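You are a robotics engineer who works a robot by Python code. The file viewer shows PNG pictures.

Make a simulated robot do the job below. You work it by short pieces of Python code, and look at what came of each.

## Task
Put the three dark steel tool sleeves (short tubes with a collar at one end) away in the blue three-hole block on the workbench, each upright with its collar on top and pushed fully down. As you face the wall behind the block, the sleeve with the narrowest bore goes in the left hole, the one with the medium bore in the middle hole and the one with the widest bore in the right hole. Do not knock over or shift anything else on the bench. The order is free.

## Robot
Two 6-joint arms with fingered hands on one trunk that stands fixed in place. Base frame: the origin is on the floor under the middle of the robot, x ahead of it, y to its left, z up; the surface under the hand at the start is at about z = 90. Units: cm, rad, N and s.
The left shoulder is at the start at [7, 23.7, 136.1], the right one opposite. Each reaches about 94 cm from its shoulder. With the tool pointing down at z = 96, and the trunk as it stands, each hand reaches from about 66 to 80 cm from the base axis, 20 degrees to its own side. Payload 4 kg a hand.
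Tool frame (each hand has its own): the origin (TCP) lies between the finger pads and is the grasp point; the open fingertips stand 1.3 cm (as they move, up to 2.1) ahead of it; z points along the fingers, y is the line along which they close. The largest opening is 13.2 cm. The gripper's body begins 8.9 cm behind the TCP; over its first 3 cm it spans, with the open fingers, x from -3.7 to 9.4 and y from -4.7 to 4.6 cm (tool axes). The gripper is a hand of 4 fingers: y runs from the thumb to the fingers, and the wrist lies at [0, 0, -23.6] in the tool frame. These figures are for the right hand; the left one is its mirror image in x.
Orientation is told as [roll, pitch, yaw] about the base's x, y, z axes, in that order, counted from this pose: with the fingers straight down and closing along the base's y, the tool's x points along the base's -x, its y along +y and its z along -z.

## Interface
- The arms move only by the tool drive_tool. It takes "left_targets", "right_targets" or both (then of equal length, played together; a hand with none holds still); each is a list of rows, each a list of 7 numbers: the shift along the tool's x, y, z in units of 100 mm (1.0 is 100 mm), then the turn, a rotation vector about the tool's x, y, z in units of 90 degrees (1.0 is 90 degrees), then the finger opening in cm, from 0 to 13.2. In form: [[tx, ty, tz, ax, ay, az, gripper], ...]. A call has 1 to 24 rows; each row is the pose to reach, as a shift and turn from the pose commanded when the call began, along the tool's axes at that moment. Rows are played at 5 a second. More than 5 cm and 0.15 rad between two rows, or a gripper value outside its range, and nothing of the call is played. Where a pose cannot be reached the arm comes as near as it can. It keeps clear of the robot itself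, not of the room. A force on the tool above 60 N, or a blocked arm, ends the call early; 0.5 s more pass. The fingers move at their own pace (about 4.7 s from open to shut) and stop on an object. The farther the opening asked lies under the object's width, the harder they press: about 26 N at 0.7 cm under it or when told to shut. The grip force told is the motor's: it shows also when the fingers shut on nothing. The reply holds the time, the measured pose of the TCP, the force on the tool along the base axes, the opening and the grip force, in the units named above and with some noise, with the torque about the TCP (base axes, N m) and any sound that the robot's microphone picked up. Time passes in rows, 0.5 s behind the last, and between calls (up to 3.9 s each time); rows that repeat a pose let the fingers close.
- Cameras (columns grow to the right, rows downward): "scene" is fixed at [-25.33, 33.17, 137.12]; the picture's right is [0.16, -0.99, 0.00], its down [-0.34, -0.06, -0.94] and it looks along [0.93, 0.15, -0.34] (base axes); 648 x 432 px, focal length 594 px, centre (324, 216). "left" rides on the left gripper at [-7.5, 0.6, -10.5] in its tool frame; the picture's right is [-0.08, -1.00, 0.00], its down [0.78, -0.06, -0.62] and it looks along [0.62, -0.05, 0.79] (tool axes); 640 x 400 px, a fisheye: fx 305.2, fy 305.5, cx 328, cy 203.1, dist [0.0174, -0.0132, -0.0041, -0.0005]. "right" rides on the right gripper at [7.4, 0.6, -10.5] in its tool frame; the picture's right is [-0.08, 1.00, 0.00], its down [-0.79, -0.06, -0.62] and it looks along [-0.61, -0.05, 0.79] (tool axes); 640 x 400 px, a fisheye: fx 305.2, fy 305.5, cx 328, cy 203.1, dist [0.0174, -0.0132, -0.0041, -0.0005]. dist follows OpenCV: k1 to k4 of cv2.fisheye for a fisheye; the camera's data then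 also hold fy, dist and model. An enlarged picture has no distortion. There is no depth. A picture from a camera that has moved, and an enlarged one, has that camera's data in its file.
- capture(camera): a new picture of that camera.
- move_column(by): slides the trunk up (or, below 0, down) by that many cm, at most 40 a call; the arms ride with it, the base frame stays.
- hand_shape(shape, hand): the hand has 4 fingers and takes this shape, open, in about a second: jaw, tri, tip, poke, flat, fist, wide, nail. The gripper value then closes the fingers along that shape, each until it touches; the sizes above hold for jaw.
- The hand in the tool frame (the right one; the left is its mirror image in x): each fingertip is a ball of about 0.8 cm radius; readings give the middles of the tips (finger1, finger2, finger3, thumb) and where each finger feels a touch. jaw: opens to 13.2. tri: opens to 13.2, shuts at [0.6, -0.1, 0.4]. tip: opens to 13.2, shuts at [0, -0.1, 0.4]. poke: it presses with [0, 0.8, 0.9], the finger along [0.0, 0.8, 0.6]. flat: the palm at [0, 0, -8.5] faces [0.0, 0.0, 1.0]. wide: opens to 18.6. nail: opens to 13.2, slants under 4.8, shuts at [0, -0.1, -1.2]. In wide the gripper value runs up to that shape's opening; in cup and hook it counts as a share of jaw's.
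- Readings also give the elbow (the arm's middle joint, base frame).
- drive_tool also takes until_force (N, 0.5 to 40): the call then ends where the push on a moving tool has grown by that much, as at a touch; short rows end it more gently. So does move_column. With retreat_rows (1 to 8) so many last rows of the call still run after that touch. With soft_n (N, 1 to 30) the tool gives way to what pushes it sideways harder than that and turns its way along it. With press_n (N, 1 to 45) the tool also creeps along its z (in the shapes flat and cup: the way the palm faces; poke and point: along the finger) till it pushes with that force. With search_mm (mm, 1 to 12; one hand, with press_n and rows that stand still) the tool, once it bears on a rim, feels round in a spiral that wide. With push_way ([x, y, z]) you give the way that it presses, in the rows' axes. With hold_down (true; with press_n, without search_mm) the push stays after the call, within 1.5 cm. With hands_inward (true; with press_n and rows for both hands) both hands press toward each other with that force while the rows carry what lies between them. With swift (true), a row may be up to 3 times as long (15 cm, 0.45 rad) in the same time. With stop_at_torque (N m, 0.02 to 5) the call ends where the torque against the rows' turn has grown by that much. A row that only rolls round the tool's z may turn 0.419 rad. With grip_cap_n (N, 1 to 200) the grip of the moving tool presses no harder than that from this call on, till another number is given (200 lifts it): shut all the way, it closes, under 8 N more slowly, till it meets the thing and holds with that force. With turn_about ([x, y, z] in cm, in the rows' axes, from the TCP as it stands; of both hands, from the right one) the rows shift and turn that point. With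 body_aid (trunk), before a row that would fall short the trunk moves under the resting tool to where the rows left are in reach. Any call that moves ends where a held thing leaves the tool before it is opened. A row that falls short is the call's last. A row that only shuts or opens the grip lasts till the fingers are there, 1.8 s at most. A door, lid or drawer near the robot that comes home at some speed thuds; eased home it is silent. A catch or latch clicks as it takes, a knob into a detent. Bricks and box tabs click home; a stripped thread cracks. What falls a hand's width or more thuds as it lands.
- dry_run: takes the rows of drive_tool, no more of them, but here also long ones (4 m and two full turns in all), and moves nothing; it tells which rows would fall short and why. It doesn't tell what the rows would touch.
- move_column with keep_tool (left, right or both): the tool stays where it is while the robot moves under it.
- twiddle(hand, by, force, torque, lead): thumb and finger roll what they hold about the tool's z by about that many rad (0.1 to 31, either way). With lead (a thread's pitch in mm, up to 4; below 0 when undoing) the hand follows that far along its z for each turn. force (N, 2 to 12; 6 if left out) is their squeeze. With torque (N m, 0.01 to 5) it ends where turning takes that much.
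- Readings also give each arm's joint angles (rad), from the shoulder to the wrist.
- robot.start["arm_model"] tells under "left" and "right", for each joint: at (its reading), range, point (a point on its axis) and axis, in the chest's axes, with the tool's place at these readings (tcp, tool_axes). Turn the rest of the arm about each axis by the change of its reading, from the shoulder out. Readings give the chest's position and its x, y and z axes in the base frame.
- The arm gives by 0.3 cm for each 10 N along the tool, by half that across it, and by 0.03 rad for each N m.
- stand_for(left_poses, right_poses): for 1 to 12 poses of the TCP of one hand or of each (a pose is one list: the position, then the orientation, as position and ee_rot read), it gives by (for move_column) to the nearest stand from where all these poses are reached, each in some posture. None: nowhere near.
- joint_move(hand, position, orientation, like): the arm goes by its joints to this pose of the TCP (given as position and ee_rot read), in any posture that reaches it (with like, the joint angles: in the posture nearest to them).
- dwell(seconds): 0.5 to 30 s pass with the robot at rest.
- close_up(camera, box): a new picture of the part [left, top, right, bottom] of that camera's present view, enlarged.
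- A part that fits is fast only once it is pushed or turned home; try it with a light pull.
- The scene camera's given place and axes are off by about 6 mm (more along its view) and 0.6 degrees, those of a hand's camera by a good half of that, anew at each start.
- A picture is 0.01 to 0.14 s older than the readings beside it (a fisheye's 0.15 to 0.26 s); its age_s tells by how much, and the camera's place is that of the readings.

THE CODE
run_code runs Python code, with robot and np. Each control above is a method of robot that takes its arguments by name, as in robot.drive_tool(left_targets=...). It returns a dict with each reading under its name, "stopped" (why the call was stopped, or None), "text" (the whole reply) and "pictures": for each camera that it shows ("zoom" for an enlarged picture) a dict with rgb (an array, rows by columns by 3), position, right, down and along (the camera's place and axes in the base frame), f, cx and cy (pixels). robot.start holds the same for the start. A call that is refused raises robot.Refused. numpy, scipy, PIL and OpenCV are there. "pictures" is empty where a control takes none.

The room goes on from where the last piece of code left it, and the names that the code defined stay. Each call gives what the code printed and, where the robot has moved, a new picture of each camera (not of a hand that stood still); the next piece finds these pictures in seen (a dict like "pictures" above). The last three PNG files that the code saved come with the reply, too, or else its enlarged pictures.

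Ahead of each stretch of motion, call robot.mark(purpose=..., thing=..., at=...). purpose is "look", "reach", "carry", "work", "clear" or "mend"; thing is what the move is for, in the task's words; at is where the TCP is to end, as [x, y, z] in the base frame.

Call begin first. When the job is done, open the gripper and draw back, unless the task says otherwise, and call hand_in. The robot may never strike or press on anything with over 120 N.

Request:
begin()

```text
The code runs in /workdir/runs/start0.
time_s: 0.0
left_position: [23.64, 33.33, 132.29]
left_ee_rot: [-0.003, 0.0, -0.001]
left_wrist_force: [0.3, -0.1, -0.2]
left_moment: [0.0, 0.0, 0.03]
left_gripper_width: 13.17
left_gripper_force: 0.2
left_shape: jaw
left_fingertips: [[-2.28, 7.36, 0.52], [-0.06, 7.41, 0.47], [2.29, 7.4, 0.42], [0.05, -7.54, 0.33]]
left_joint angles: [0.759, 1.88, 0.0, 2.51, -0.787, 1.803, -0.66]
left_elbow: [1.83, 57.59, 146.13]
right_position: [69.26, 2.38, 132.2]
right_ee_rot: [-0.002, 0.001, 0.001]
right_wrist_force: [0.3, -0.4, -0.4]
right_moment: [0.02, -0.02, 0.0]
right_gripper_width: 13.17
right_gripper_force: 0.0
right_shape: jaw
right_fingertips: [[2.31, 7.41, 0.55], [0.04, 7.44, 0.54], [-2.29, 7.45, 0.5], [-0.01, -7.51, 0.5]]
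right_joint angles: [1.766, -0.382, 0.0, 0.218, 0.079, -1.969, -1.164]
right_elbow: [39.06, -10.21, 145.45]
trunk travel left (down, up): [-84.3, 9.7]
chest position: [0.01, 0.22, 136.01]
chest axes: [[1.0, -0.0001, -0.0003], [0.0001, 1.0, -0.0002], [0.0003, 0.0002, 1.0]]
at 0 s; pictures: scene, right, left
```

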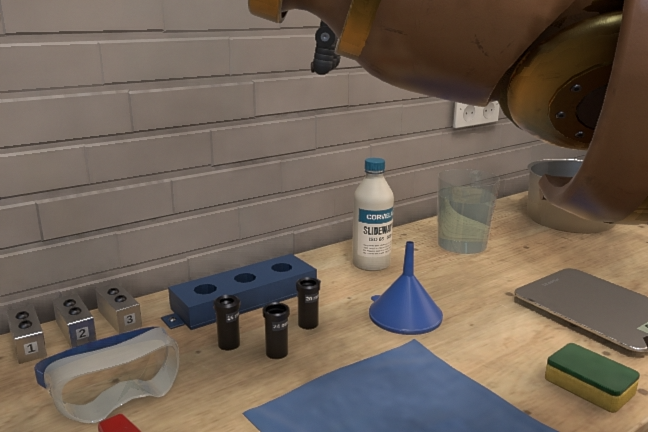

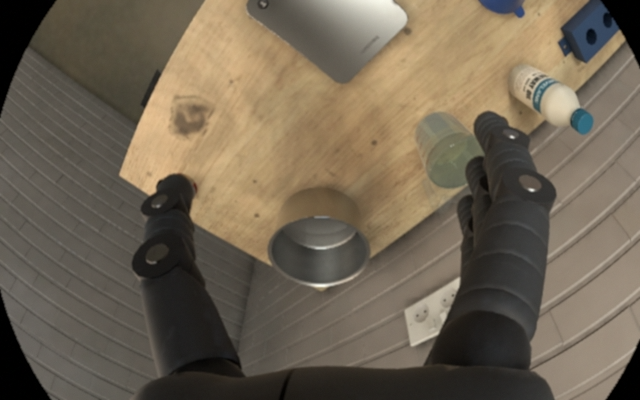

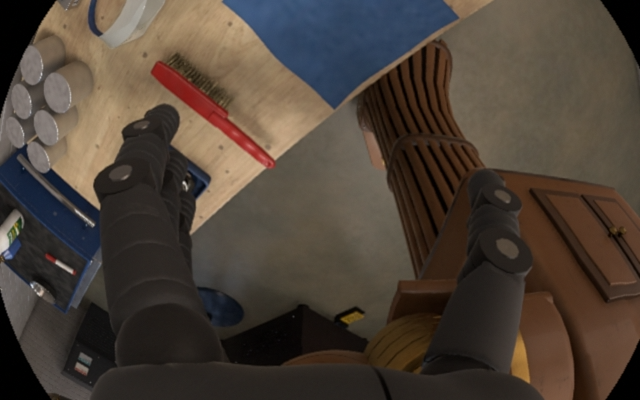

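```python
import json
s=robot.start
for k,v in s.items():
    if k not in('pictures','text'): print(k,v)
for c,p in s['pictures'].items():
    print(c,{k:v for k,v in p.items() if k!='rgb'})
z=robot.close_up(camera='scene',box=[150,235,340,375])
print({k:v for k,v in z['pictures']['zoom'].items() if k!='rgb'}, z['pictures']['zoom']['rgb'].shape)
z1=z['pictures']['zoom']
z=robot.close_up(camera='scene',box=[205,270,330,365])
z2=z['pictures']['zoom']
```

```text
stopped None
time_s 0.0
left_position [23.64, 33.33, 132.29]
left_ee_rot [-0.003, 0.0, -0.001]
left_wrist_force [0.3, -0.1, -0.2]
left_moment [0.0, 0.0, 0.03]
left_gripper_width 13.17
left_gripper_force 0.2
left_shape jaw
left_fingertips [[-2.28, 7.36, 0.52], [-0.06, 7.41, 0.47], [2.29, 7.4, 0.42], [0.05, -7.54, 0.33]]
left_joint angles [0.759, 1.88, 0.0, 2.51, -0.787, 1.803, -0.66]
left_elbow [1.83, 57.59, 146.13]
right_position [69.26, 2.38, 132.2]
right_ee_rot [-0.002, 0.001, 0.001]
right_wrist_force [0.3, -0.4, -0.4]
right_moment [0.02, -0.02, 0.0]
right_gripper_width 13.17
right_gripper_force 0.0
right_shape jaw
right_fingertips [[2.31, 7.41, 0.55], [0.04, 7.44, 0.54], [-2.29, 7.45, 0.5], [-0.01, -7.51, 0.5]]
right_joint angles [1.766, -0.382, 0.0, 0.218, 0.079, -1.969, -1.164]
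right_elbow [39.06, -10.21, 145.45]
trunk travel left (down, up) [-84.3, 9.7]
chest position [0.01, 0.22, 136.01]
chest axes [[1.0, -0.0001, -0.0003], [0.0001, 1.0, -0.0002], [0.0003, 0.0002, 1.0]]
arm_model {'left': {'at': [0.75957, 1.87885, 0.0, 2.50996, -0.78697, 1.80223, -0.65956], 'range': [[-1.15192, 2.96706], [-0.40143, 2.56563], [0.0, 0.0], [0.03491, 2.51327], [-2.86234, 2.86234], [-2.00713, 2.00713], [-3.00197, 3.00197]], 'point': [[6.96, 16.36, 0.03], [6.96, 23.65, 0.03], [4.71, 33.9, 2.4], [1.74, 57.8, 10.07], [9.7, 51.15, 14.72], [23.56, 33.29, 20.04], [23.55, 33.28, 14.54]], 'axis': [[0.0, -1.0, -0.0002], [0.7249, -0.0001, 0.6888], [0.0, 0.0, 0.0], [0.6564, 0.3033, -0.6907], [-0.5966, 0.7691, -0.2292], [0.7904, 0.6125, -0.0019], [0.0017, 0.0009, 1.0]], 'slides': [False, False, False, False, False, False, False], 'tcp': [23.52, 33.26, -3.59], 'tool_axes': [[-1.0, 0.0002, 0.0017], [0.0002, 1.0, -0.0009], [-0.0017, -0.0009, -1.0]]}, 'right': {'at': [1.76645, -0.3817, 0.0, 0.21747, 0.07854, -1.96908, -1.16448], 'range': [[-1.15192, 2.96706], [-0.40143, 2.56563], [0.0, 0.0], [0.03491, 2.51327], [-2.86234, 2.86234], [-2.00713, 2.00713], [-3.00197, 3.00197]], 'point': [[6.96, -16.4, 0.02], [6.96, -23.69, 0.02], [16.75, -19.69, 1.97], [38.97, -10.34, 9.57], [49.44, -6.11, 10.94], [69.11, 2.34, 19.95], [69.11, 2.34, 14.45]], 'axis': [[0.0, -1.0, -0.0002], [0.1947, 0.0002, -0.9809], [0.0, 0.0, 0.0], [0.3655, -0.928, 0.0724], [0.8468, 0.3637, 0.3881], [0.3946, -0.9188, 0.0001], [0.0004, 0.0, -1.0]], 'slides': [False, False, False, False, False, False, False], 'tcp': [69.12, 2.34, -3.68], 'tool_axes': [[-1.0, 0.0006, -0.0004], [0.0006, 1.0, 0.0], [0.0004, 0.0, -1.0]]}}
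scene {'position': array([-25.33,  33.17, 137.12]), 'right': array([ 0.1628, -0.9867,  0.    ]), 'down': array([-0.337 , -0.0556, -0.9399]), 'along': array([ 0.9273,  0.153 , -0.3416]), 'f': 593.5, 'cx': 324.0, 'cy': 216.0, 'age_s': 0.084}
right {'position': array([ 61.68,   3.13, 142.82]), 'right': array([ 7.860e-02,  9.969e-01, -6.000e-04]), 'down': array([ 0.7849, -0.0615,  0.6167]), 'along': array([ 0.6147, -0.0489, -0.7873]), 'f': 305.2, 'cx': 328.0, 'cy': 203.1, 'fy': 305.5, 'dist': array([ 0.0174, -0.0132, -0.0041, -0.0005]), 'model': 'fisheye', 'age_s': 0.253}
left {'position': array([ 31.06,  33.82, 142.76]), 'right': array([ 7.71e-02, -9.97e-01, -2.00e-04]), 'down': array([-0.7841, -0.0608,  0.6177]), 'along': array([-0.6158, -0.0474, -0.7865]), 'f': 305.2, 'cx': 328.0, 'cy': 203.1, 'fy': 305.5, 'dist': array([ 0.0174, -0.0132, -0.0041, -0.0005]), 'model': 'fisheye', 'age_s': 0.252}
{'position': array([-25.33,  33.17, 137.12]), 'right': array([ 0.1628, -0.9867,  0.    ]), 'down': array([-0.337 , -0.0556, -0.9399]), 'along': array([ 0.9273,  0.153 , -0.3416]), 'f': 1831.2, 'cx': 567.8, 'cy': -58.6, 'age_s': 0.084} (432, 648, 3)
at 0 s; pictures: 002_zoom.png, 003_zoom.png
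```

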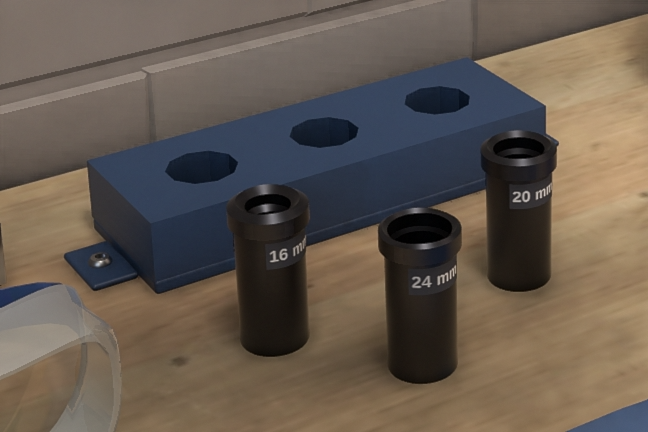

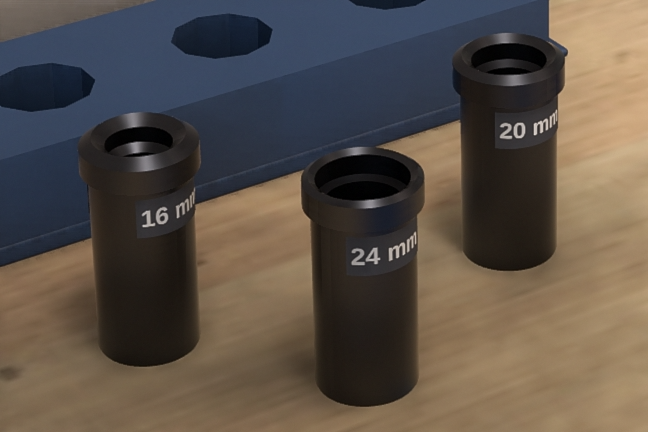

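```python
import cv2
from PIL import Image
def ray(p,u,v):
    if p.get('model')=='fisheye':
        K=np.array([[p['f'],0,p['cx']],[0,p['fy'],p['cy']],[0,0,1]])
        x,y=cv2.fisheye.undistortPoints(np.array([[[u,v]]],float),K,np.array(p['dist']))[0,0]
    else:
        x,y=(u-p['cx'])/p['f'],(v-p['cy'])/p['f']
    d=np.array(p['along'])+x*np.array(p['right'])+y*np.array(p['down'])
    return np.array(p['position'],float),d/np.linalg.norm(d)
def onz(p,u,v,z):
    o,d=ray(p,u,v); return o+d*(z-o[2])/d[2]
def proj(p,X):
    X=np.atleast_2d(X)-np.array(p['position'])
    c=np.stack([X@p['right'],X@p['down'],X@p['along']],1)
    if p.get('model')=='fisheye':
        r=np.hypot(c[:,0],c[:,1]); th=np.arctan2(r,c[:,2]); k=p['dist']
        td=th*(1+k[0]*th**2+k[1]*th**4+k[2]*th**6+k[3]*th**8)
        return np.stack([p['cx']+p['f']*td*c[:,0]/r,p['cy']+p['fy']*td*c[:,1]/r],1)
    return np.stack([p['cx']+p['f']*c[:,0]/c[:,2],p['cy']+p['f']*c[:,1]/c[:,2]],1)
np.set_printoptions(precision=2,suppress=True)
print('bases',onz(z2,148,342,90),onz(z2,366,381,90),onz(z2,509,248,90))
print('block bottom corner',onz(z1,158,293,90),onz(z1,97,290,90),onz(z1,65,256,90))
for h in (93.5,94,94.5,95):
    print(h,[onz(z1,*uv,h) for uv in [(153,222),(88,161),(470,58),(546,106)]],[onz(z1,*uv,h) for uv in [(202,166),(324,132),(437,100)]])
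for h in (96.5,97,97.5,98):
    print(h,[onz(z2,*uv,h) for uv in [(139,135),(363,174),(509,54)]])
zs=[]
for b in ([180,250,300,310],[190,280,298,362],[270,250,378,335]):
    zs.append(robot.close_up(camera='scene',box=b)['pictures']['zoom'])
zr=robot.close_up(camera='right',box=[520,0,640,90])['pictures']['zoom']
```

```text
bases [46.08 58.98 90.  ] [45.04 51.57 90.  ] [53.71 48.69 90.  ]
block bottom corner [49.24 65.95 90.  ] [49.02 69.03 90.  ] [51.91 71.98 90.  ]
93.5 [array([50.01, 66.22, 93.5 ]), array([55.73, 72.04, 93.5 ]), array([72.15, 55.14, 93.5 ]), array([66.3 , 49.52, 93.5 ])] [array([56.15, 65.94, 93.5 ]), array([61.09, 60.82, 93.5 ]), array([66.08, 55.72, 93.5 ])]
94 [array([49.15, 65.84, 94.  ]), array([54.8, 71.6, 94. ]), array([71.03, 54.88, 94.  ]), array([65.25, 49.34, 94.  ])] [array([55.22, 65.57, 94.  ]), array([60.09, 60.51, 94.  ]), array([65.04, 55.46, 94.  ])]
94.5 [array([48.28, 65.47, 94.5 ]), array([53.87, 71.15, 94.5 ]), array([69.92, 54.63, 94.5 ]), array([64.2 , 49.15, 94.5 ])] [array([54.28, 65.19, 94.5 ]), array([59.1 , 60.19, 94.5 ]), array([63.99, 55.2 , 94.5 ])]
95 [array([47.42, 65.09, 95.  ]), array([52.94, 70.71, 95.  ]), array([68.8 , 54.38, 95.  ]), array([63.15, 48.96, 95.  ])] [array([53.35, 64.82, 95.  ]), array([58.11, 59.87, 95.  ]), array([62.94, 54.94, 95.  ])]
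96.5 [array([47.75, 59.45, 96.5 ]), array([46.44, 51.83, 96.5 ]), array([55.33, 48.94, 96.5 ])]
97 [array([46.86, 59.12, 97.  ]), array([45.56, 51.6 , 97.  ]), array([54.34, 48.74, 97.  ])]
97.5 [array([45.96, 58.8 , 97.5 ]), array([44.67, 51.37, 97.5 ]), array([53.35, 48.55, 97.5 ])]
98 [array([45.06, 58.48, 98.  ]), array([43.79, 51.14, 98.  ]), array([52.35, 48.36, 98.  ])]
at 0 s; pictures: 005_zoom.png, 006_zoom.png, 007_zoom.png
```

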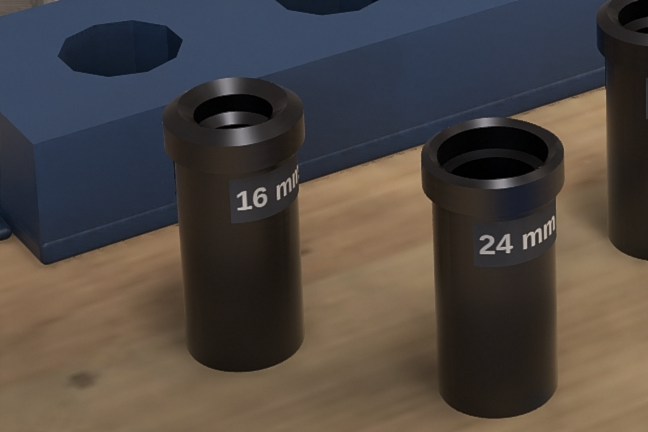

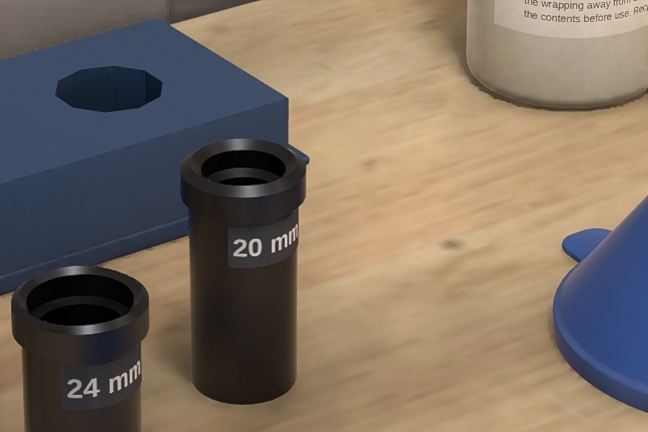

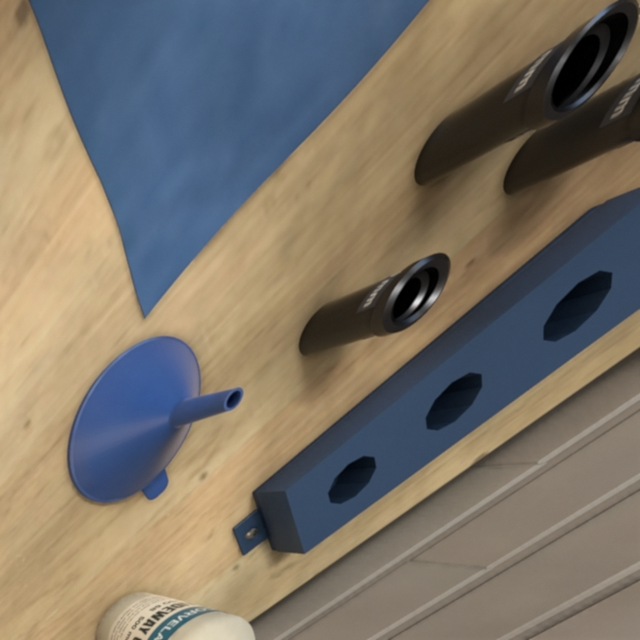

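```python
def tri(obs):
    A=np.zeros((3,3));b=np.zeros(3);R=[]
    for p,u,v in obs:
        o,d=ray(p,u,v);M=np.eye(3)-np.outer(d,d);A+=M;b+=M@o;R.append((M,o))
    X=np.linalg.solve(A,b)
    return X,np.array([np.linalg.norm(M@(X-o)) for M,o in R])
print({k:v for k,v in zr.items() if k!='rgb'})
print('holes',tri([(z1,202,166),(zr,578,306)]),tri([(z1,324,132),(zr,454,401)]),tri([(z1,437,100),(zr,352,479)]),sep='\n')
print('20',tri([(z2,509,54),(zr,419,292)]))
print('24',tri([(z2,363,174),(zr,596,55)]))
print('corner',tri([(z1,546,106),(zr,286,491)]),tri([(z1,470,58),(zr,304,553)]))
zl=robot.close_up(camera='left',box=[100,0,260,60])['pictures']['zoom']
zr2=robot.close_up(camera='right',box=[580,0,640,40])['pictures']['zoom']
```

```text
{'position': array([ 61.68,   3.13, 142.82]), 'right': array([ 0.08,  1.  , -0.  ]), 'down': array([ 0.78, -0.06,  0.62]), 'along': array([ 0.61, -0.05, -0.79]), 'f': 377.8, 'cx': -170.3, 'cy': 810.0, 'age_s': 0.253}
holes
(array([53.38, 64.46, 94.43]), array([0.65, 0.65]))
(array([58.25, 59.52, 94.38]), array([0.66, 0.66]))
(array([63.11, 54.55, 94.37]), array([0.69, 0.69]))
20 (array([52.33, 47.96, 97.58]), array([0.57, 0.57]))
24 (array([43.85, 50.81, 97.56]), array([0.52, 0.52]))
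corner (array([63.54, 48.62, 94.36]), array([0.6, 0.6])) (array([69.07, 54.02, 94.35]), array([0.66, 0.66]))
at 0 s; pictures: 008_zoom.png, 009_zoom.png
```

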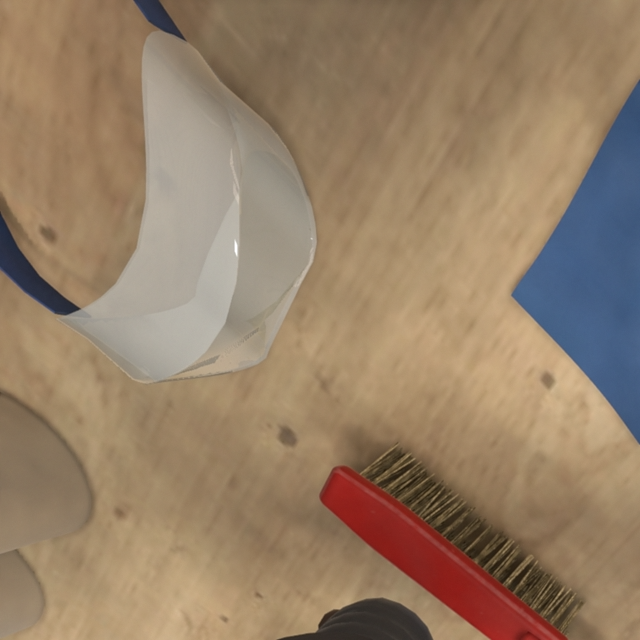

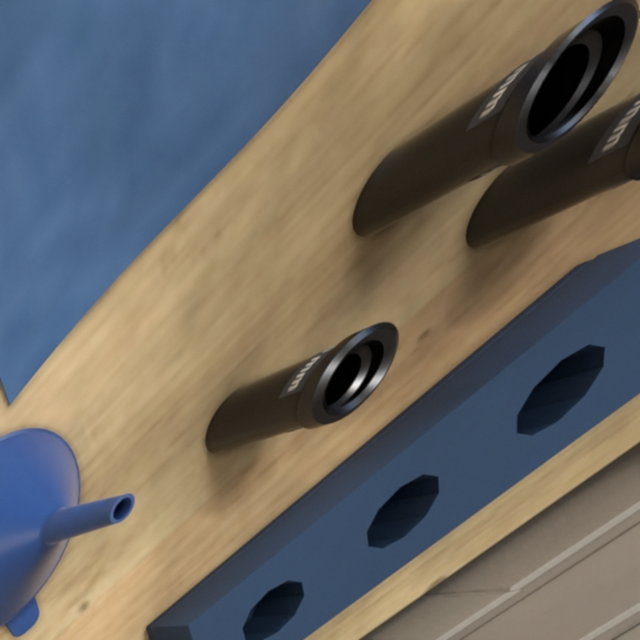

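```python
from scipy.spatial.transform import Rotation as Rot
from scipy.optimize import least_squares
sc=s['pictures']['scene']; r0=s['pictures']['right']
nv=np.array([1,1,0])/2**.5; tv=np.array([1,-1,0])/2**.5
def nt(X): return np.array([X@nv,X@tv,X[2]])
print('wall',nt(onz(z1,40,181,90.4)),nt(onz(z1,600,26,90.4)), nt(onz(zr,500,470,90.4)))
print('funnel tip',tri([(sc,409,243),(zr,234,400)]),nt(tri([(sc,409,243),(zr,234,400)])[0]))
print('bottle',tri([(sc,374,161),(r0,585,122)]),nt(tri([(sc,374,161),(r0,585,122)])[0]))
print('goggles',nt(onz(sc,170,385,90.4)))
am=s['arm_model']['left']
def fk(q,chest=np.array([0.01,0.22,136.01]),pts=False):
    R=np.eye(3);t=np.zeros(3);P=[]
    for i in range(7):
        a=np.array(am['axis'][i]);p=np.array(am['point'][i]);P.append(R@p+t+chest)
        if np.linalg.norm(a)<.5: continue
        Ri=Rot.from_rotvec(a/np.linalg.norm(a)*(q[i]-am['at'][i])).as_matrix()
        t=t+R@(p-Ri@p);R=R@Ri
    out=(R@np.array(am['tcp'])+t+chest,R@np.array(am['tool_axes']).T)
    return out+(np.array(P),) if pts else out
R0=np.diag([-1.,1,-1])
def Rof(rpy): return Rot.from_euler('xyz',rpy).as_matrix()@R0
def ik(X,R,q0,chest=np.array([0.01,0.22,136.01])):
    idx=[0,1,3,4,5,6]
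    def f(x):
        q=np.zeros(7);q[idx]=x;p,Rq=fk(q,chest)
        return np.r_[p-X,30*Rot.from_matrix(Rq@R.T).as_rotvec()]
    r=least_squares(f,np.array(q0)[idx]);q=np.zeros(7);q[idx]=r.x
    return q,np.linalg.norm(r.fun)
for yaw in (-135,-45,135):
    q=np.array(s['left_joint angles']);X0=np.array(s['left_position']);X1=np.array([45.2,58.2,110])
    for a in np.linspace(0,1,11):
        q,e=ik(X0+a*(X1-X0),Rof([0,0,np.radians(yaw*a)]),q)
        if yaw==-135: print(a,q,round(e,2),fk(q,pts=True)[2][3])
    print('yaw',yaw)
    for X in ([45.2,58.2,97],[43.9,50.8,97],[52.3,48,97],[53.4,64.5,97],[63.1,54.6,97],[63.1,54.6,108]):
        q,e=ik(np.array(X),Rof([0,0,np.radians(yaw)]),q);print(X,q,round(e,2),fk(q,pts=True)[2][3])
```

```text
wall [ 95.6  -12.48  90.4 ] [95.44 25.69 90.4 ] [96.13 -6.26 90.4 ]
funnel tip (array([ 57.55,  33.58, 102.73]), array([0.5, 0.5])) [ 64.44  16.95 102.73]
bottle (array([ 75.59,  40.5 , 110.11]), array([0.73, 0.73])) [ 82.09  24.81 110.11]
goggles [ 69.65 -19.9   90.4 ]
0.0 [ 0.74  1.91  0.    2.51 -0.79  1.77 -0.68] 0.0 [  1.21  57.67 146.92]
0.1 [ 0.75  1.57  0.    2.48 -0.94  2.02 -0.76] 1.12 [  9.27  59.71 138.16]
0.2 [ 0.62  1.57  0.    2.42 -1.08  2.01 -1.09] 2.41 [  9.52  59.71 137.85]
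0.30000000000000004 [ 0.5   1.57  0.    2.35 -1.2   1.98 -1.44] 3.35 [  9.72  59.71 137.53]
0.4 [ 0.39  1.57  0.    2.26 -1.31  1.94 -1.79] 3.91 [  9.87  59.71 137.22]
0.5 [ 0.29  1.57  0.    2.16 -1.4   1.89 -2.14] 4.06 [  9.97  59.71 136.94]
0.6000000000000001 [ 0.2   1.57  0.    2.06 -1.47  1.83 -2.48] 3.81 [ 10.03  59.71 136.68]
0.7000000000000001 [ 0.13  1.57  0.    1.96 -1.52  1.75 -2.82] 3.17 [ 10.07  59.71 136.44]
0.8 [ 0.06  1.57  0.    1.87 -1.55  1.67 -3.16] 2.18 [ 10.09  59.71 136.23]
0.9 [-0.01  1.57  0.    1.78 -1.57  1.58 -3.48] 0.87 [ 10.1   59.71 136.03]
1.0 [-0.28  1.81  0.    1.68 -1.37  1.27 -3.82] 0.0 [ 12.27  58.73 143.19]
yaw -135
[45.2, 58.2, 97] [-0.82  2.04  0.    1.58 -1.11  0.74 -3.91] 0.0 [ 21.03  55.79 144.84]
[43.9, 50.8, 97] [-0.78  2.08  0.    1.81 -1.3   0.7  -3.6 ] 0.0 [ 21.54  55.13 146.28]
[52.3, 48, 97] [-1.01  2.46  0.    1.58 -0.69  0.56 -3.91] 0.0 [ 32.22  46.33 148.38]
[53.4, 64.5, 97] [-1.2   2.32  0.    1.06 -0.38  0.81 -4.45] 0.0 [ 30.76  50.18 142.05]
[63.1, 54.6, 97] [-1.34  2.6   0.    0.89 -0.15  0.88 -4.36] 0.0 [ 37.6   42.33 140.  ]
[63.1, 54.6, 108] [-1.08  2.57  0.    1.02 -0.31  1.   -4.27] 0.0 [ 34.89  43.4  147.59]
yaw -45
[45.2, 58.2, 97] [ 0.06  1.1   0.    1.58 -2.04  1.63 -2.35] 0.0 [ 10.99  55.8  119.96]
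[43.9, 50.8, 97] [-0.01  1.06  0.    1.81 -2.07  1.68 -2.15] 0.0 [  9.94  55.14 118.49]
[52.3, 48, 97] [ 0.35  0.68  0.    1.58 -2.46  1.93 -2.35] 0.0 [ 19.46  46.34 110.87]
[53.4, 64.5, 97] [ 0.55  0.82  0.    1.06 -2.45  1.75 -2.73] 0.0 [ 22.44  50.19 117.01]
[63.1, 54.6, 97] [ 0.8   0.54  0.    0.89 -2.77  1.76 -2.69] 0.0 [ 31.28  42.33 117.  ]
[63.1, 54.6, 108] [ 0.92  0.58  0.    1.02 -2.77  1.99 -2.67] 0.0 [ 32.74  43.41 120.27]
yaw 135
[45.2, 58.2, 97] [ 0.05  1.1   0.    1.58 -2.04  1.63  0.8 ] 0.0 [ 10.99  55.8  119.96]
[43.9, 50.8, 97] [-0.01  1.06  0.    1.81 -2.07  1.68  0.99] 0.0 [  9.94  55.14 118.5 ]
[52.3, 48, 97] [ 0.35  0.68  0.    1.58 -2.46  1.93  0.79] 0.0 [ 19.46  46.34 110.87]
[53.4, 64.5, 97] [ 0.55  0.82  0.    1.06 -2.45  1.75  0.41] 0.0 [ 22.43  50.19 117.01]
[63.1, 54.6, 97] [ 0.8   0.54  0.    0.89 -2.77  1.76  0.45] 0.0 [ 31.27  42.33 116.99]
[63.1, 54.6, 108] [ 0.92  0.58  0.    1.02 -2.77  1.99  0.47] 0.0 [ 32.73  43.41 120.26]
at 0 s; pictures: none, as the robot has not moved
```

```python
rng=np.array(am['range'])
pts=[[45.2,58.2],[43.9,50.8],[52.3,48],[54,65],[59,60],[64,55]]
for dz in (-8,-12,-15,-18,-22,-26):
    ch=np.array([0.01,0.22,136.01+dz]);Q=[];E=[]
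    for p in pts:
        for z in (97,105):
            q,e=ik(np.array(p+[z]),Rof([0,0,np.radians(-45)]),[-0.8,2.2,0,1.4,-0.8,0.8,-2.4],ch);Q.append(q);E.append(e)
    Q=np.array(Q);print(dz,Q.min(0),Q.max(0),round(max(E),2))
print(robot.stand_for(left_poses=[p+[z,0,0,-0.785] for p in pts for z in (97,105)]))
for dz in (0,5,9):
    ch=np.array([0.01,0.22,136.01+dz]);Q=[];E=[]
    for p in pts:
        for z in (97,105):
            q,e=ik(np.array(p+[z]),Rof([0,0,np.radians(-45)]),[0.3,0.8,0,1.4,-2.3,1.7,-2.4],ch);Q.append(q);E.append(e)
    Q=np.array(Q);print('down',dz,Q.min(0),Q.max(0),round(max(E),2))
```

```text
-8 [-1.18  1.79  0.    0.93 -1.41  0.73 -2.79] [-0.15  2.58  0.    1.9  -0.24  1.36 -2.02] 0.0
-12 [-1.1   1.81  0.    0.95 -1.43  0.82 -2.76] [-0.07  2.58  0.    1.9  -0.29  1.43 -2.02] 0.0
-15 [-1.04  1.79  0.    0.93 -1.42  0.88 -2.74] [-0.04  2.58  0.    1.9  -0.31  1.46 -2.02] 0.0
-18 [-0.99  1.81  0.    0.89 -1.38  0.95 -2.74] [-0.02  2.59  0.    1.9  -0.33  1.48 -2.03] 0.0
-22 [-0.93  1.86  0.    0.83 -1.3   1.03 -2.76] [ 0.01  2.61  0.    1.89 -0.34  1.5  -2.05] 0.0
-26 [-0.89  1.94  0.    0.73 -1.21  1.11 -2.78] [ 0.02  2.63  0.    1.86 -0.33  1.53 -2.09] 0.0
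{'stopped': None, 'text': 'by: None', 'by': None, 'pictures': {}}
down 0 [-0.01  0.53  0.    0.81 -2.8   1.63 -2.76] [ 0.92  1.27  0.    1.88 -1.86  2.09 -2.06] 0.0
down 5 [-0.02  0.5   0.    0.68 -2.82  1.59 -2.8 ] [ 0.87  1.16  0.    1.84 -1.97  1.99 -2.11] 0.0
down 9 [-0.02  0.48  0.    0.49 -2.85  1.45 -2.84] [ 0.9   1.08  0.    1.79 -2.06  1.91 -2.16] 0.0
at 0 s; pictures: scene
```

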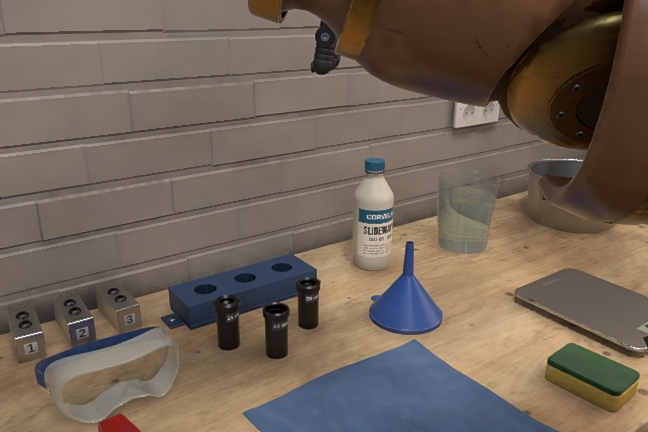

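```python
pts=[[45.2,58.2],[43.9,50.8],[52.3,48],[53.5,64.5],[58.4,59.6],[63.3,54.6]]
for yaw in (-0.785,2.356):
  for p in pts:
    print(yaw,p,[robot.stand_for(left_poses=[p+[z,0,0,yaw]])['by'] for z in (97,100,103,106,110)])
for yaw in (-0.5,-0.785,2.356):
  print(yaw,robot.stand_for(left_poses=[p+[z,0,0,yaw] for p in pts for z in (97,103)])['by'])
```

```text
-0.785 [45.2, 58.2] [0.0, 0.0, 0.0, 0.0, 0.0]
-0.785 [43.9, 50.8] [0.0, 0.0, 0.0, 0.0, 0.0]
-0.785 [52.3, 48] [0.0, 0.0, 0.0, 0.0, 0.0]
-0.785 [53.5, 64.5] [-10.0, -10.0, -10.0, 0.0, 0.0]
-0.785 [58.4, 59.6] [-10.0, -10.0, -10.0, 0.0, 0.0]
-0.785 [63.3, 54.6] [-10.0, -10.0, -10.0, 0.0, 0.0]
2.356 [45.2, 58.2] [0.0, 0.0, 0.0, 0.0, 0.0]
2.356 [43.9, 50.8] [0.0, 0.0, 0.0, 0.0, 0.0]
2.356 [52.3, 48] [0.0, 0.0, 0.0, 0.0, 0.0]
2.356 [53.5, 64.5] [-10.0, -10.0, -10.0, 0.0, 0.0]
2.356 [58.4, 59.6] [-10.0, -10.0, -10.0, 0.0, 0.0]
2.356 [63.3, 54.6] [-10.0, -10.0, -10.0, 0.0, 0.0]
-0.5 -10.0
-0.785 -10.0
2.356 -10.0
at 0 s; pictures: scene
```

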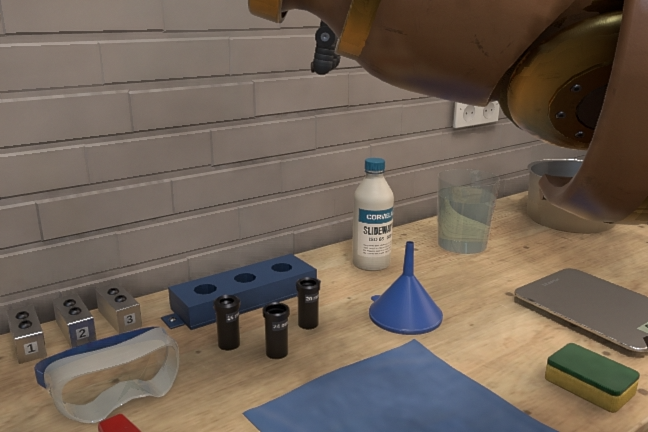

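```python
last=s
def pose(r=None):
    r=r or last
    return np.array(r['left_position'],float),Rof(r['left_ee_rot'])
RW=Rof([0,0,-np.pi/4])
def rows_of(P,Rs,G,ref=None):
    p0,Rc=ref or pose()
    return [list(Rc.T@(np.array(p)-p0)/10)+list(Rot.from_matrix(Rc.T@R).as_rotvec()/(np.pi/2))+[float(g)] for p,R,g in zip(P,Rs,G)]
def bez(C,a):
    C=[np.array(c,float) for c in C]
    while len(C)>1: C=[(1-a)*C[i]+a*C[i+1] for i in range(len(C)-1)]
    return C[0]
def plan(C,R1,g,n,ref=None):
    p0,Rc=ref or pose()
    A=[(1-np.cos(np.pi*i/n))/2*0.7+0.3*i/n for i in range(1,n+1)]
    rv=Rot.from_matrix(Rc.T@R1).as_rotvec()
    return [bez([p0]+list(C),a) for a in A],[Rc@Rot.from_rotvec(rv*a).as_matrix() for a in A],[g]*n
def show(r):
    print({k:v for k,v in r.items() if k.startswith('left') or k in('stopped','time_s','chest position') or not(k.startswith('right') or k in('text','pictures','chest axes','trunk travel left (down, up)'))})
def drive(rows,**kw):
    global last
    last=robot.drive_tool(left_targets=[[float(x) for x in r] for r in rows],**kw);show(last);return last
def check(P,Rs,G,dz=0):
    q=np.array(last['left_joint angles'])
    for p,R in zip(P,Rs):
        q,e=ik(p,R,q,np.array(last['chest position'])+[0,0,dz]);print(p,q,round(e,2))
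pl=plan([[41,32,127],[49,44,116]],RW,6.5,16)
check(*pl)
print(robot.dry_run(left_targets=rows_of(*pl))['text'])
```

```text
[ 24.52  33.27 132.02] [ 0.69  1.97  0.    2.5  -0.8   1.71 -0.75] 0.0
[ 25.83  33.21 131.59] [ 0.61  2.06  0.    2.49 -0.81  1.61 -0.85] 0.0
[ 27.52  33.2  130.99] [ 0.51  2.15  0.    2.46 -0.82  1.51 -0.95] 0.0
[ 29.51  33.28 130.23] [ 0.41  2.23  0.    2.43 -0.82  1.4  -1.06] 0.0
[ 31.71  33.5  129.3 ] [ 0.31  2.3   0.    2.39 -0.83  1.31 -1.17] 0.0
[ 34.04  33.9  128.2 ] [ 0.2   2.35  0.    2.35 -0.83  1.23 -1.27] 0.0
[ 36.38  34.5  126.95] [ 0.11  2.39  0.    2.29 -0.84  1.16 -1.38] 0.0
[ 38.66  35.33 125.57] [ 0.01  2.41  0.    2.24 -0.85  1.11 -1.48] 0.0
[ 40.8   36.36 124.11] [-0.07  2.41  0.    2.18 -0.86  1.06 -1.58] 0.0
[ 42.73  37.55 122.61] [-0.15  2.41  0.    2.12 -0.87  1.03 -1.68] 0.0
[ 44.43  38.85 121.13] [-0.22  2.41  0.    2.06 -0.88  1.01 -1.78] 0.0
[ 45.86  40.16 119.73] [-0.28  2.4   0.    2.01 -0.89  0.99 -1.87] 0.0
[ 47.03  41.41 118.46] [-0.33  2.39  0.    1.96 -0.9   0.97 -1.95] 0.0
[ 47.94  42.52 117.39] [-0.38  2.38  0.    1.92 -0.9   0.96 -2.01] 0.0
[ 48.59  43.4  116.56] [-0.41  2.38  0.    1.89 -0.9   0.95 -2.07] 0.0
[ 49.  44. 116.] [-0.43  2.37  0.    1.87 -0.9   0.94 -2.1 ] 0.0
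every row is in reach
left fingertips at the last pose, as now bent (base frame): [[55.7, 47.6, 115.6], [54.1, 49.2, 115.6], [52.5, 50.9, 115.6], [43.5, 38.6, 115.7]]
at 0 s; pictures: scene
```

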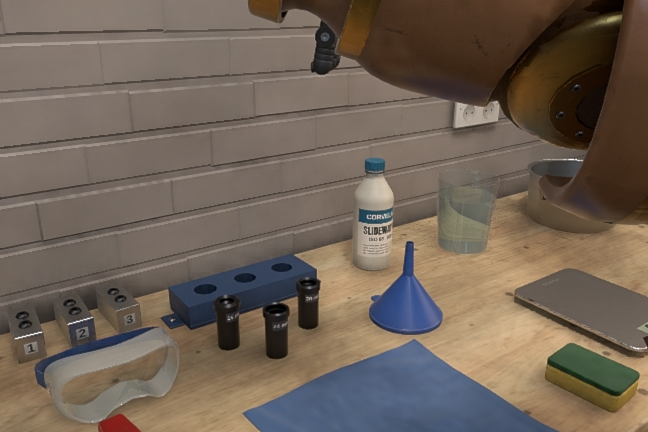

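```python
pl=plan([[41,33,127],[48,46,115]],RW,6.5,14)
robot.mark(purpose='reach',thing='sleeve with the narrowest bore',at=[48,46,115])
r=drive(rows_of(*pl))
```

```text
{'stopped': None, 'time_s': 3.9, 'left_position': [47.89, 46.04, 115.16], 'left_ee_rot': [0.001, -0.001, -0.783], 'left_wrist_force': [0.0, 0.2, -0.4], 'left_moment': [0.0, -0.02, -0.01], 'left_gripper_width': 6.44, 'left_gripper_force': 0.0, 'left_shape': 'jaw', 'left_fingertips': [[-2.35, 3.95, 0.52], [-0.01, 3.97, 0.41], [2.32, 3.98, 0.44], [-0.07, -4.16, 0.44]], 'left_joint angles': [-0.391, 2.255, 0.0, 1.871, -1.018, 1.002, -2.079], 'left_elbow': [18.5, 51.55, 155.76], "left joints allow a turn about the tool's z of": [0.873, -5.061], 'chest position': [0.02, 0.26, 136.01]}
at 4 s; pictures: scene, left
```

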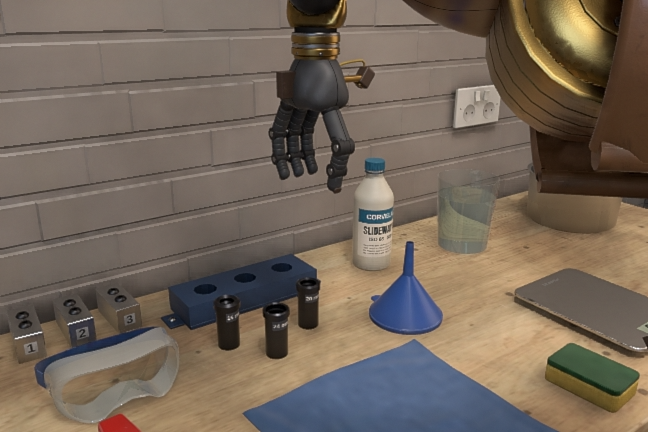

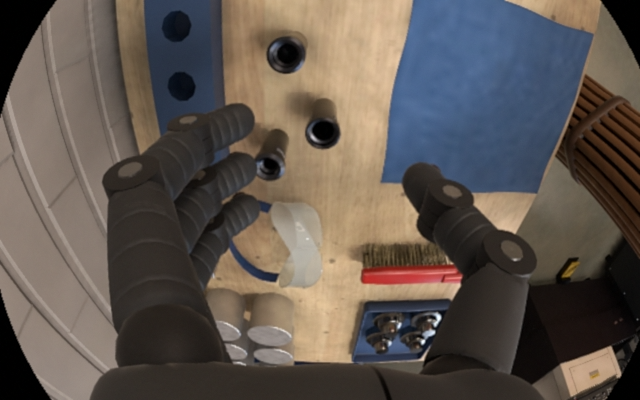

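```python
def cu(cam,box): return robot.close_up(camera=cam,box=[int(round(b)) for b in box])['pictures']['zoom']
V1=dict(r=last,full=seen['left'],scene=seen['scene'])
V1['a']=cu('left',[140,0,250,110]);V1['b']=cu('left',[245,100,345,200]);V1['c']=cu('left',[250,20,325,95])
V1['s']=cu('scene',[250,120,370,200])
for k in 'abc': print({a:b for a,b in V1[k].items() if a!='rgb'})
Image.fromarray(np.hstack([V1[k]['rgb'] for k in 'ab'])).save('v1ab.png')
Image.fromarray(V1['c']['rgb']).save('v1c.png')
Image.fromarray(V1['s']['rgb']).save('v1s.png')
```

```text
{'position': array([ 53.55,  41.1 , 125.49]), 'right': array([-0.65, -0.76, -0.  ]), 'down': array([-0.6 ,  0.51,  0.62]), 'along': array([-0.47,  0.4 , -0.79]), 'f': 1048.7, 'cx': 913.4, 'cy': 976.2, 'age_s': 0.229}
{'position': array([ 53.55,  41.1 , 125.49]), 'right': array([-0.65, -0.76, -0.  ]), 'down': array([-0.6 ,  0.51,  0.62]), 'along': array([-0.47,  0.4 , -0.79]), 'f': 1834.2, 'cx': 532.1, 'cy': 658.7, 'age_s': 0.229}
{'position': array([ 53.55,  41.1 , 125.49]), 'right': array([-0.65, -0.76, -0.  ]), 'down': array([-0.6 ,  0.51,  0.62]), 'along': array([-0.47,  0.4 , -0.79]), 'f': 1949.0, 'cx': 619.4, 'cy': 1358.2, 'age_s': 0.229}
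at 4 s; pictures: v1ab.png, v1c.png, v1s.png
```

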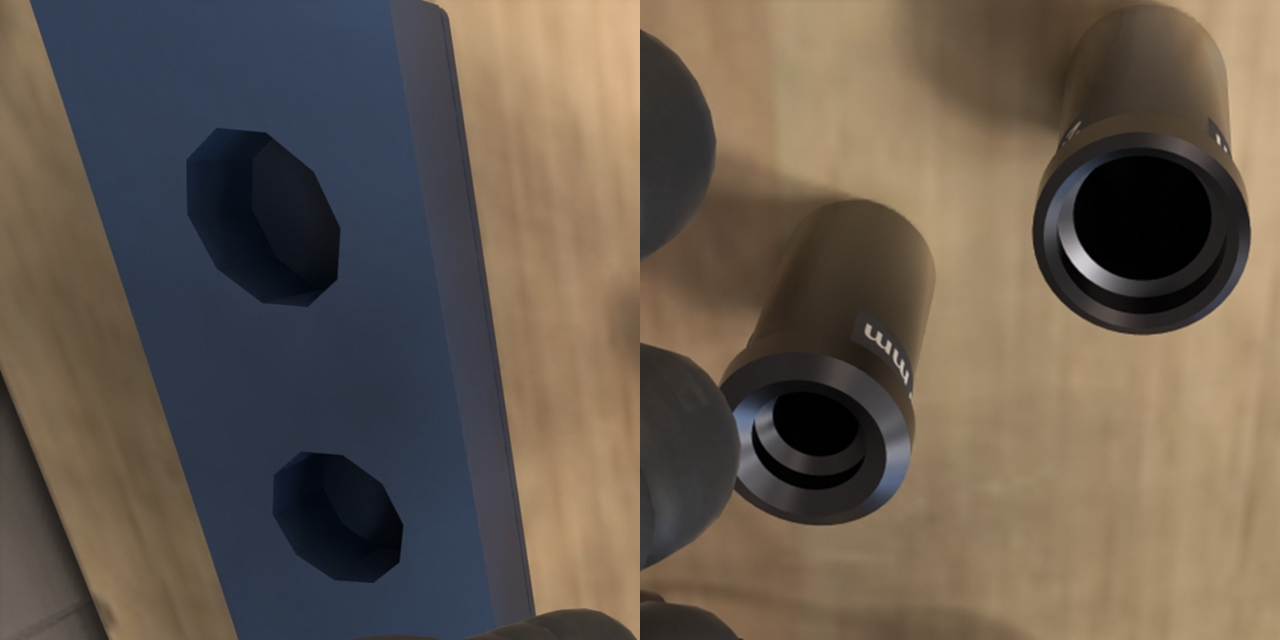

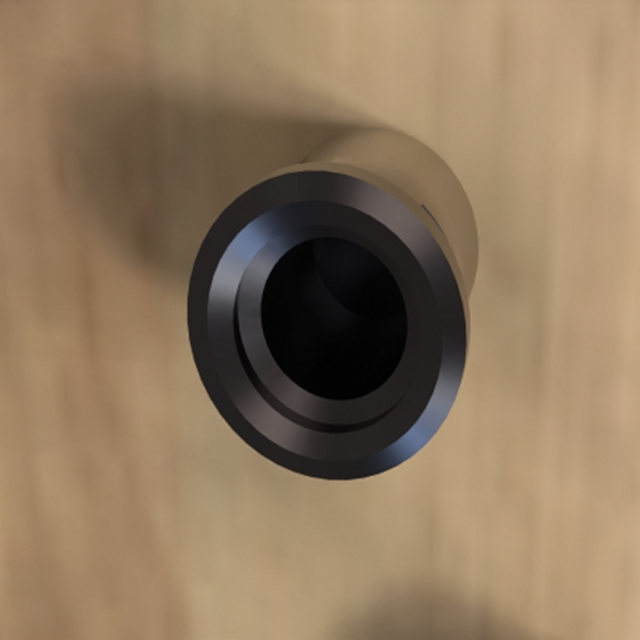

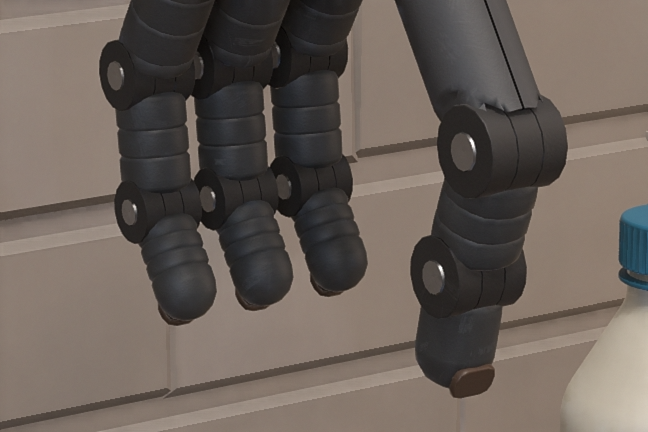

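```python
def circ(p,uv,z):
    X=np.array([onz(p,u,v,z)[:2] for u,v in uv])
    A=np.c_[2*X,np.ones(len(X))];c=np.linalg.lstsq(A,(X**2).sum(1),rcond=None)[0]
    r=np.sqrt(c[2]+c[0]**2+c[1]**2);return np.r_[c[:2],2*r,np.std(np.linalg.norm(X-c[:2],axis=1))]
hR=[(217,128),(266,133),(314,173),(340,230),(338,281),(308,307),(261,302),(216,264),(188,210),(187,158)]
hM=[(302,452),(343,455),(382,484),(403,524),(401,562),(375,583),(335,580),(297,552),(274,513),(275,475)]
s16=[(175,353),(271,440),(185,525),(110,379),(247,383),(245,503),(120,501)]
s24=[(502,133),(610,234),(503,335),(393,234)]
s20=[(316,171),(465,335),(338,480),(188,310)]
for z in (94,94.5): print(z,circ(V1['a'],hR,z),circ(V1['a'],hM,z))
for z in (97,97.5): print(z,circ(V1['b'],s16,z),circ(V1['b'],s24,z),circ(V1['c'],s20,z))
def tips(r):
    p,R=pose(r);return np.array(r['left_fingertips'])@R.T+p
def overlay(p,X,rad,name=None,img=None):
    im=np.ascontiguousarray(p['rgb']).copy() if img is None else img
    for x in X:
        d=x-p['position'];d/=np.linalg.norm(d);a=np.cross(d,[0,0.3,1]);a/=np.linalg.norm(a);b=np.cross(d,a)
        uv=proj(p,[x+rad*(np.cos(t)*a+np.sin(t)*b) for t in np.linspace(0,6.283,40)])
        cv2.polylines(im,[np.round(uv).astype(np.int32)],True,(0,255,0),1)
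    if name: Image.fromarray(im).save(name)
    return im
overlay(V1['s'],tips(last),0.8,'o1.png');print(proj(V1['s'],tips(last)))
V1['f']=cu('left',[170,90,320,240]);V1['t']=cu('left',[380,140,480,240])
Image.fromarray(np.hstack([overlay(V1[k],tips(last),0.8) for k in 'ft'])).save('o2.png')
print(proj(V1['f'],tips(last)),proj(V1['t'],tips(last)))
```

```text
94 [62.9  53.98  3.62  0.02] [57.98 58.85  3.61  0.02]
94.5 [62.75 53.78  3.56  0.02] [57.91 58.57  3.55  0.02]
97 [44.55 57.23  3.5   0.06] [43.75 50.19  3.63  0.  ] [52.14 47.4   3.64  0.01]
97.5 [44.71 56.95  3.44  0.06] [43.93 50.03  3.56  0.  ] [52.17 47.29  3.57  0.01]
[[353.38 290.06]
 [276.61 300.7 ]
 [197.99 317.15]
 [473.27 380.78]]
[[ 297.75  207.97]
 [ 319.5   402.37]
 [ 340.39  552.02]
 [1014.62  440.38]] [[-852.84  -16.69]
 [-819.98  276.98]
 [-788.43  503.04]
 [ 230.11  334.39]]
at 4 s; pictures: o1.png, o2.png
```

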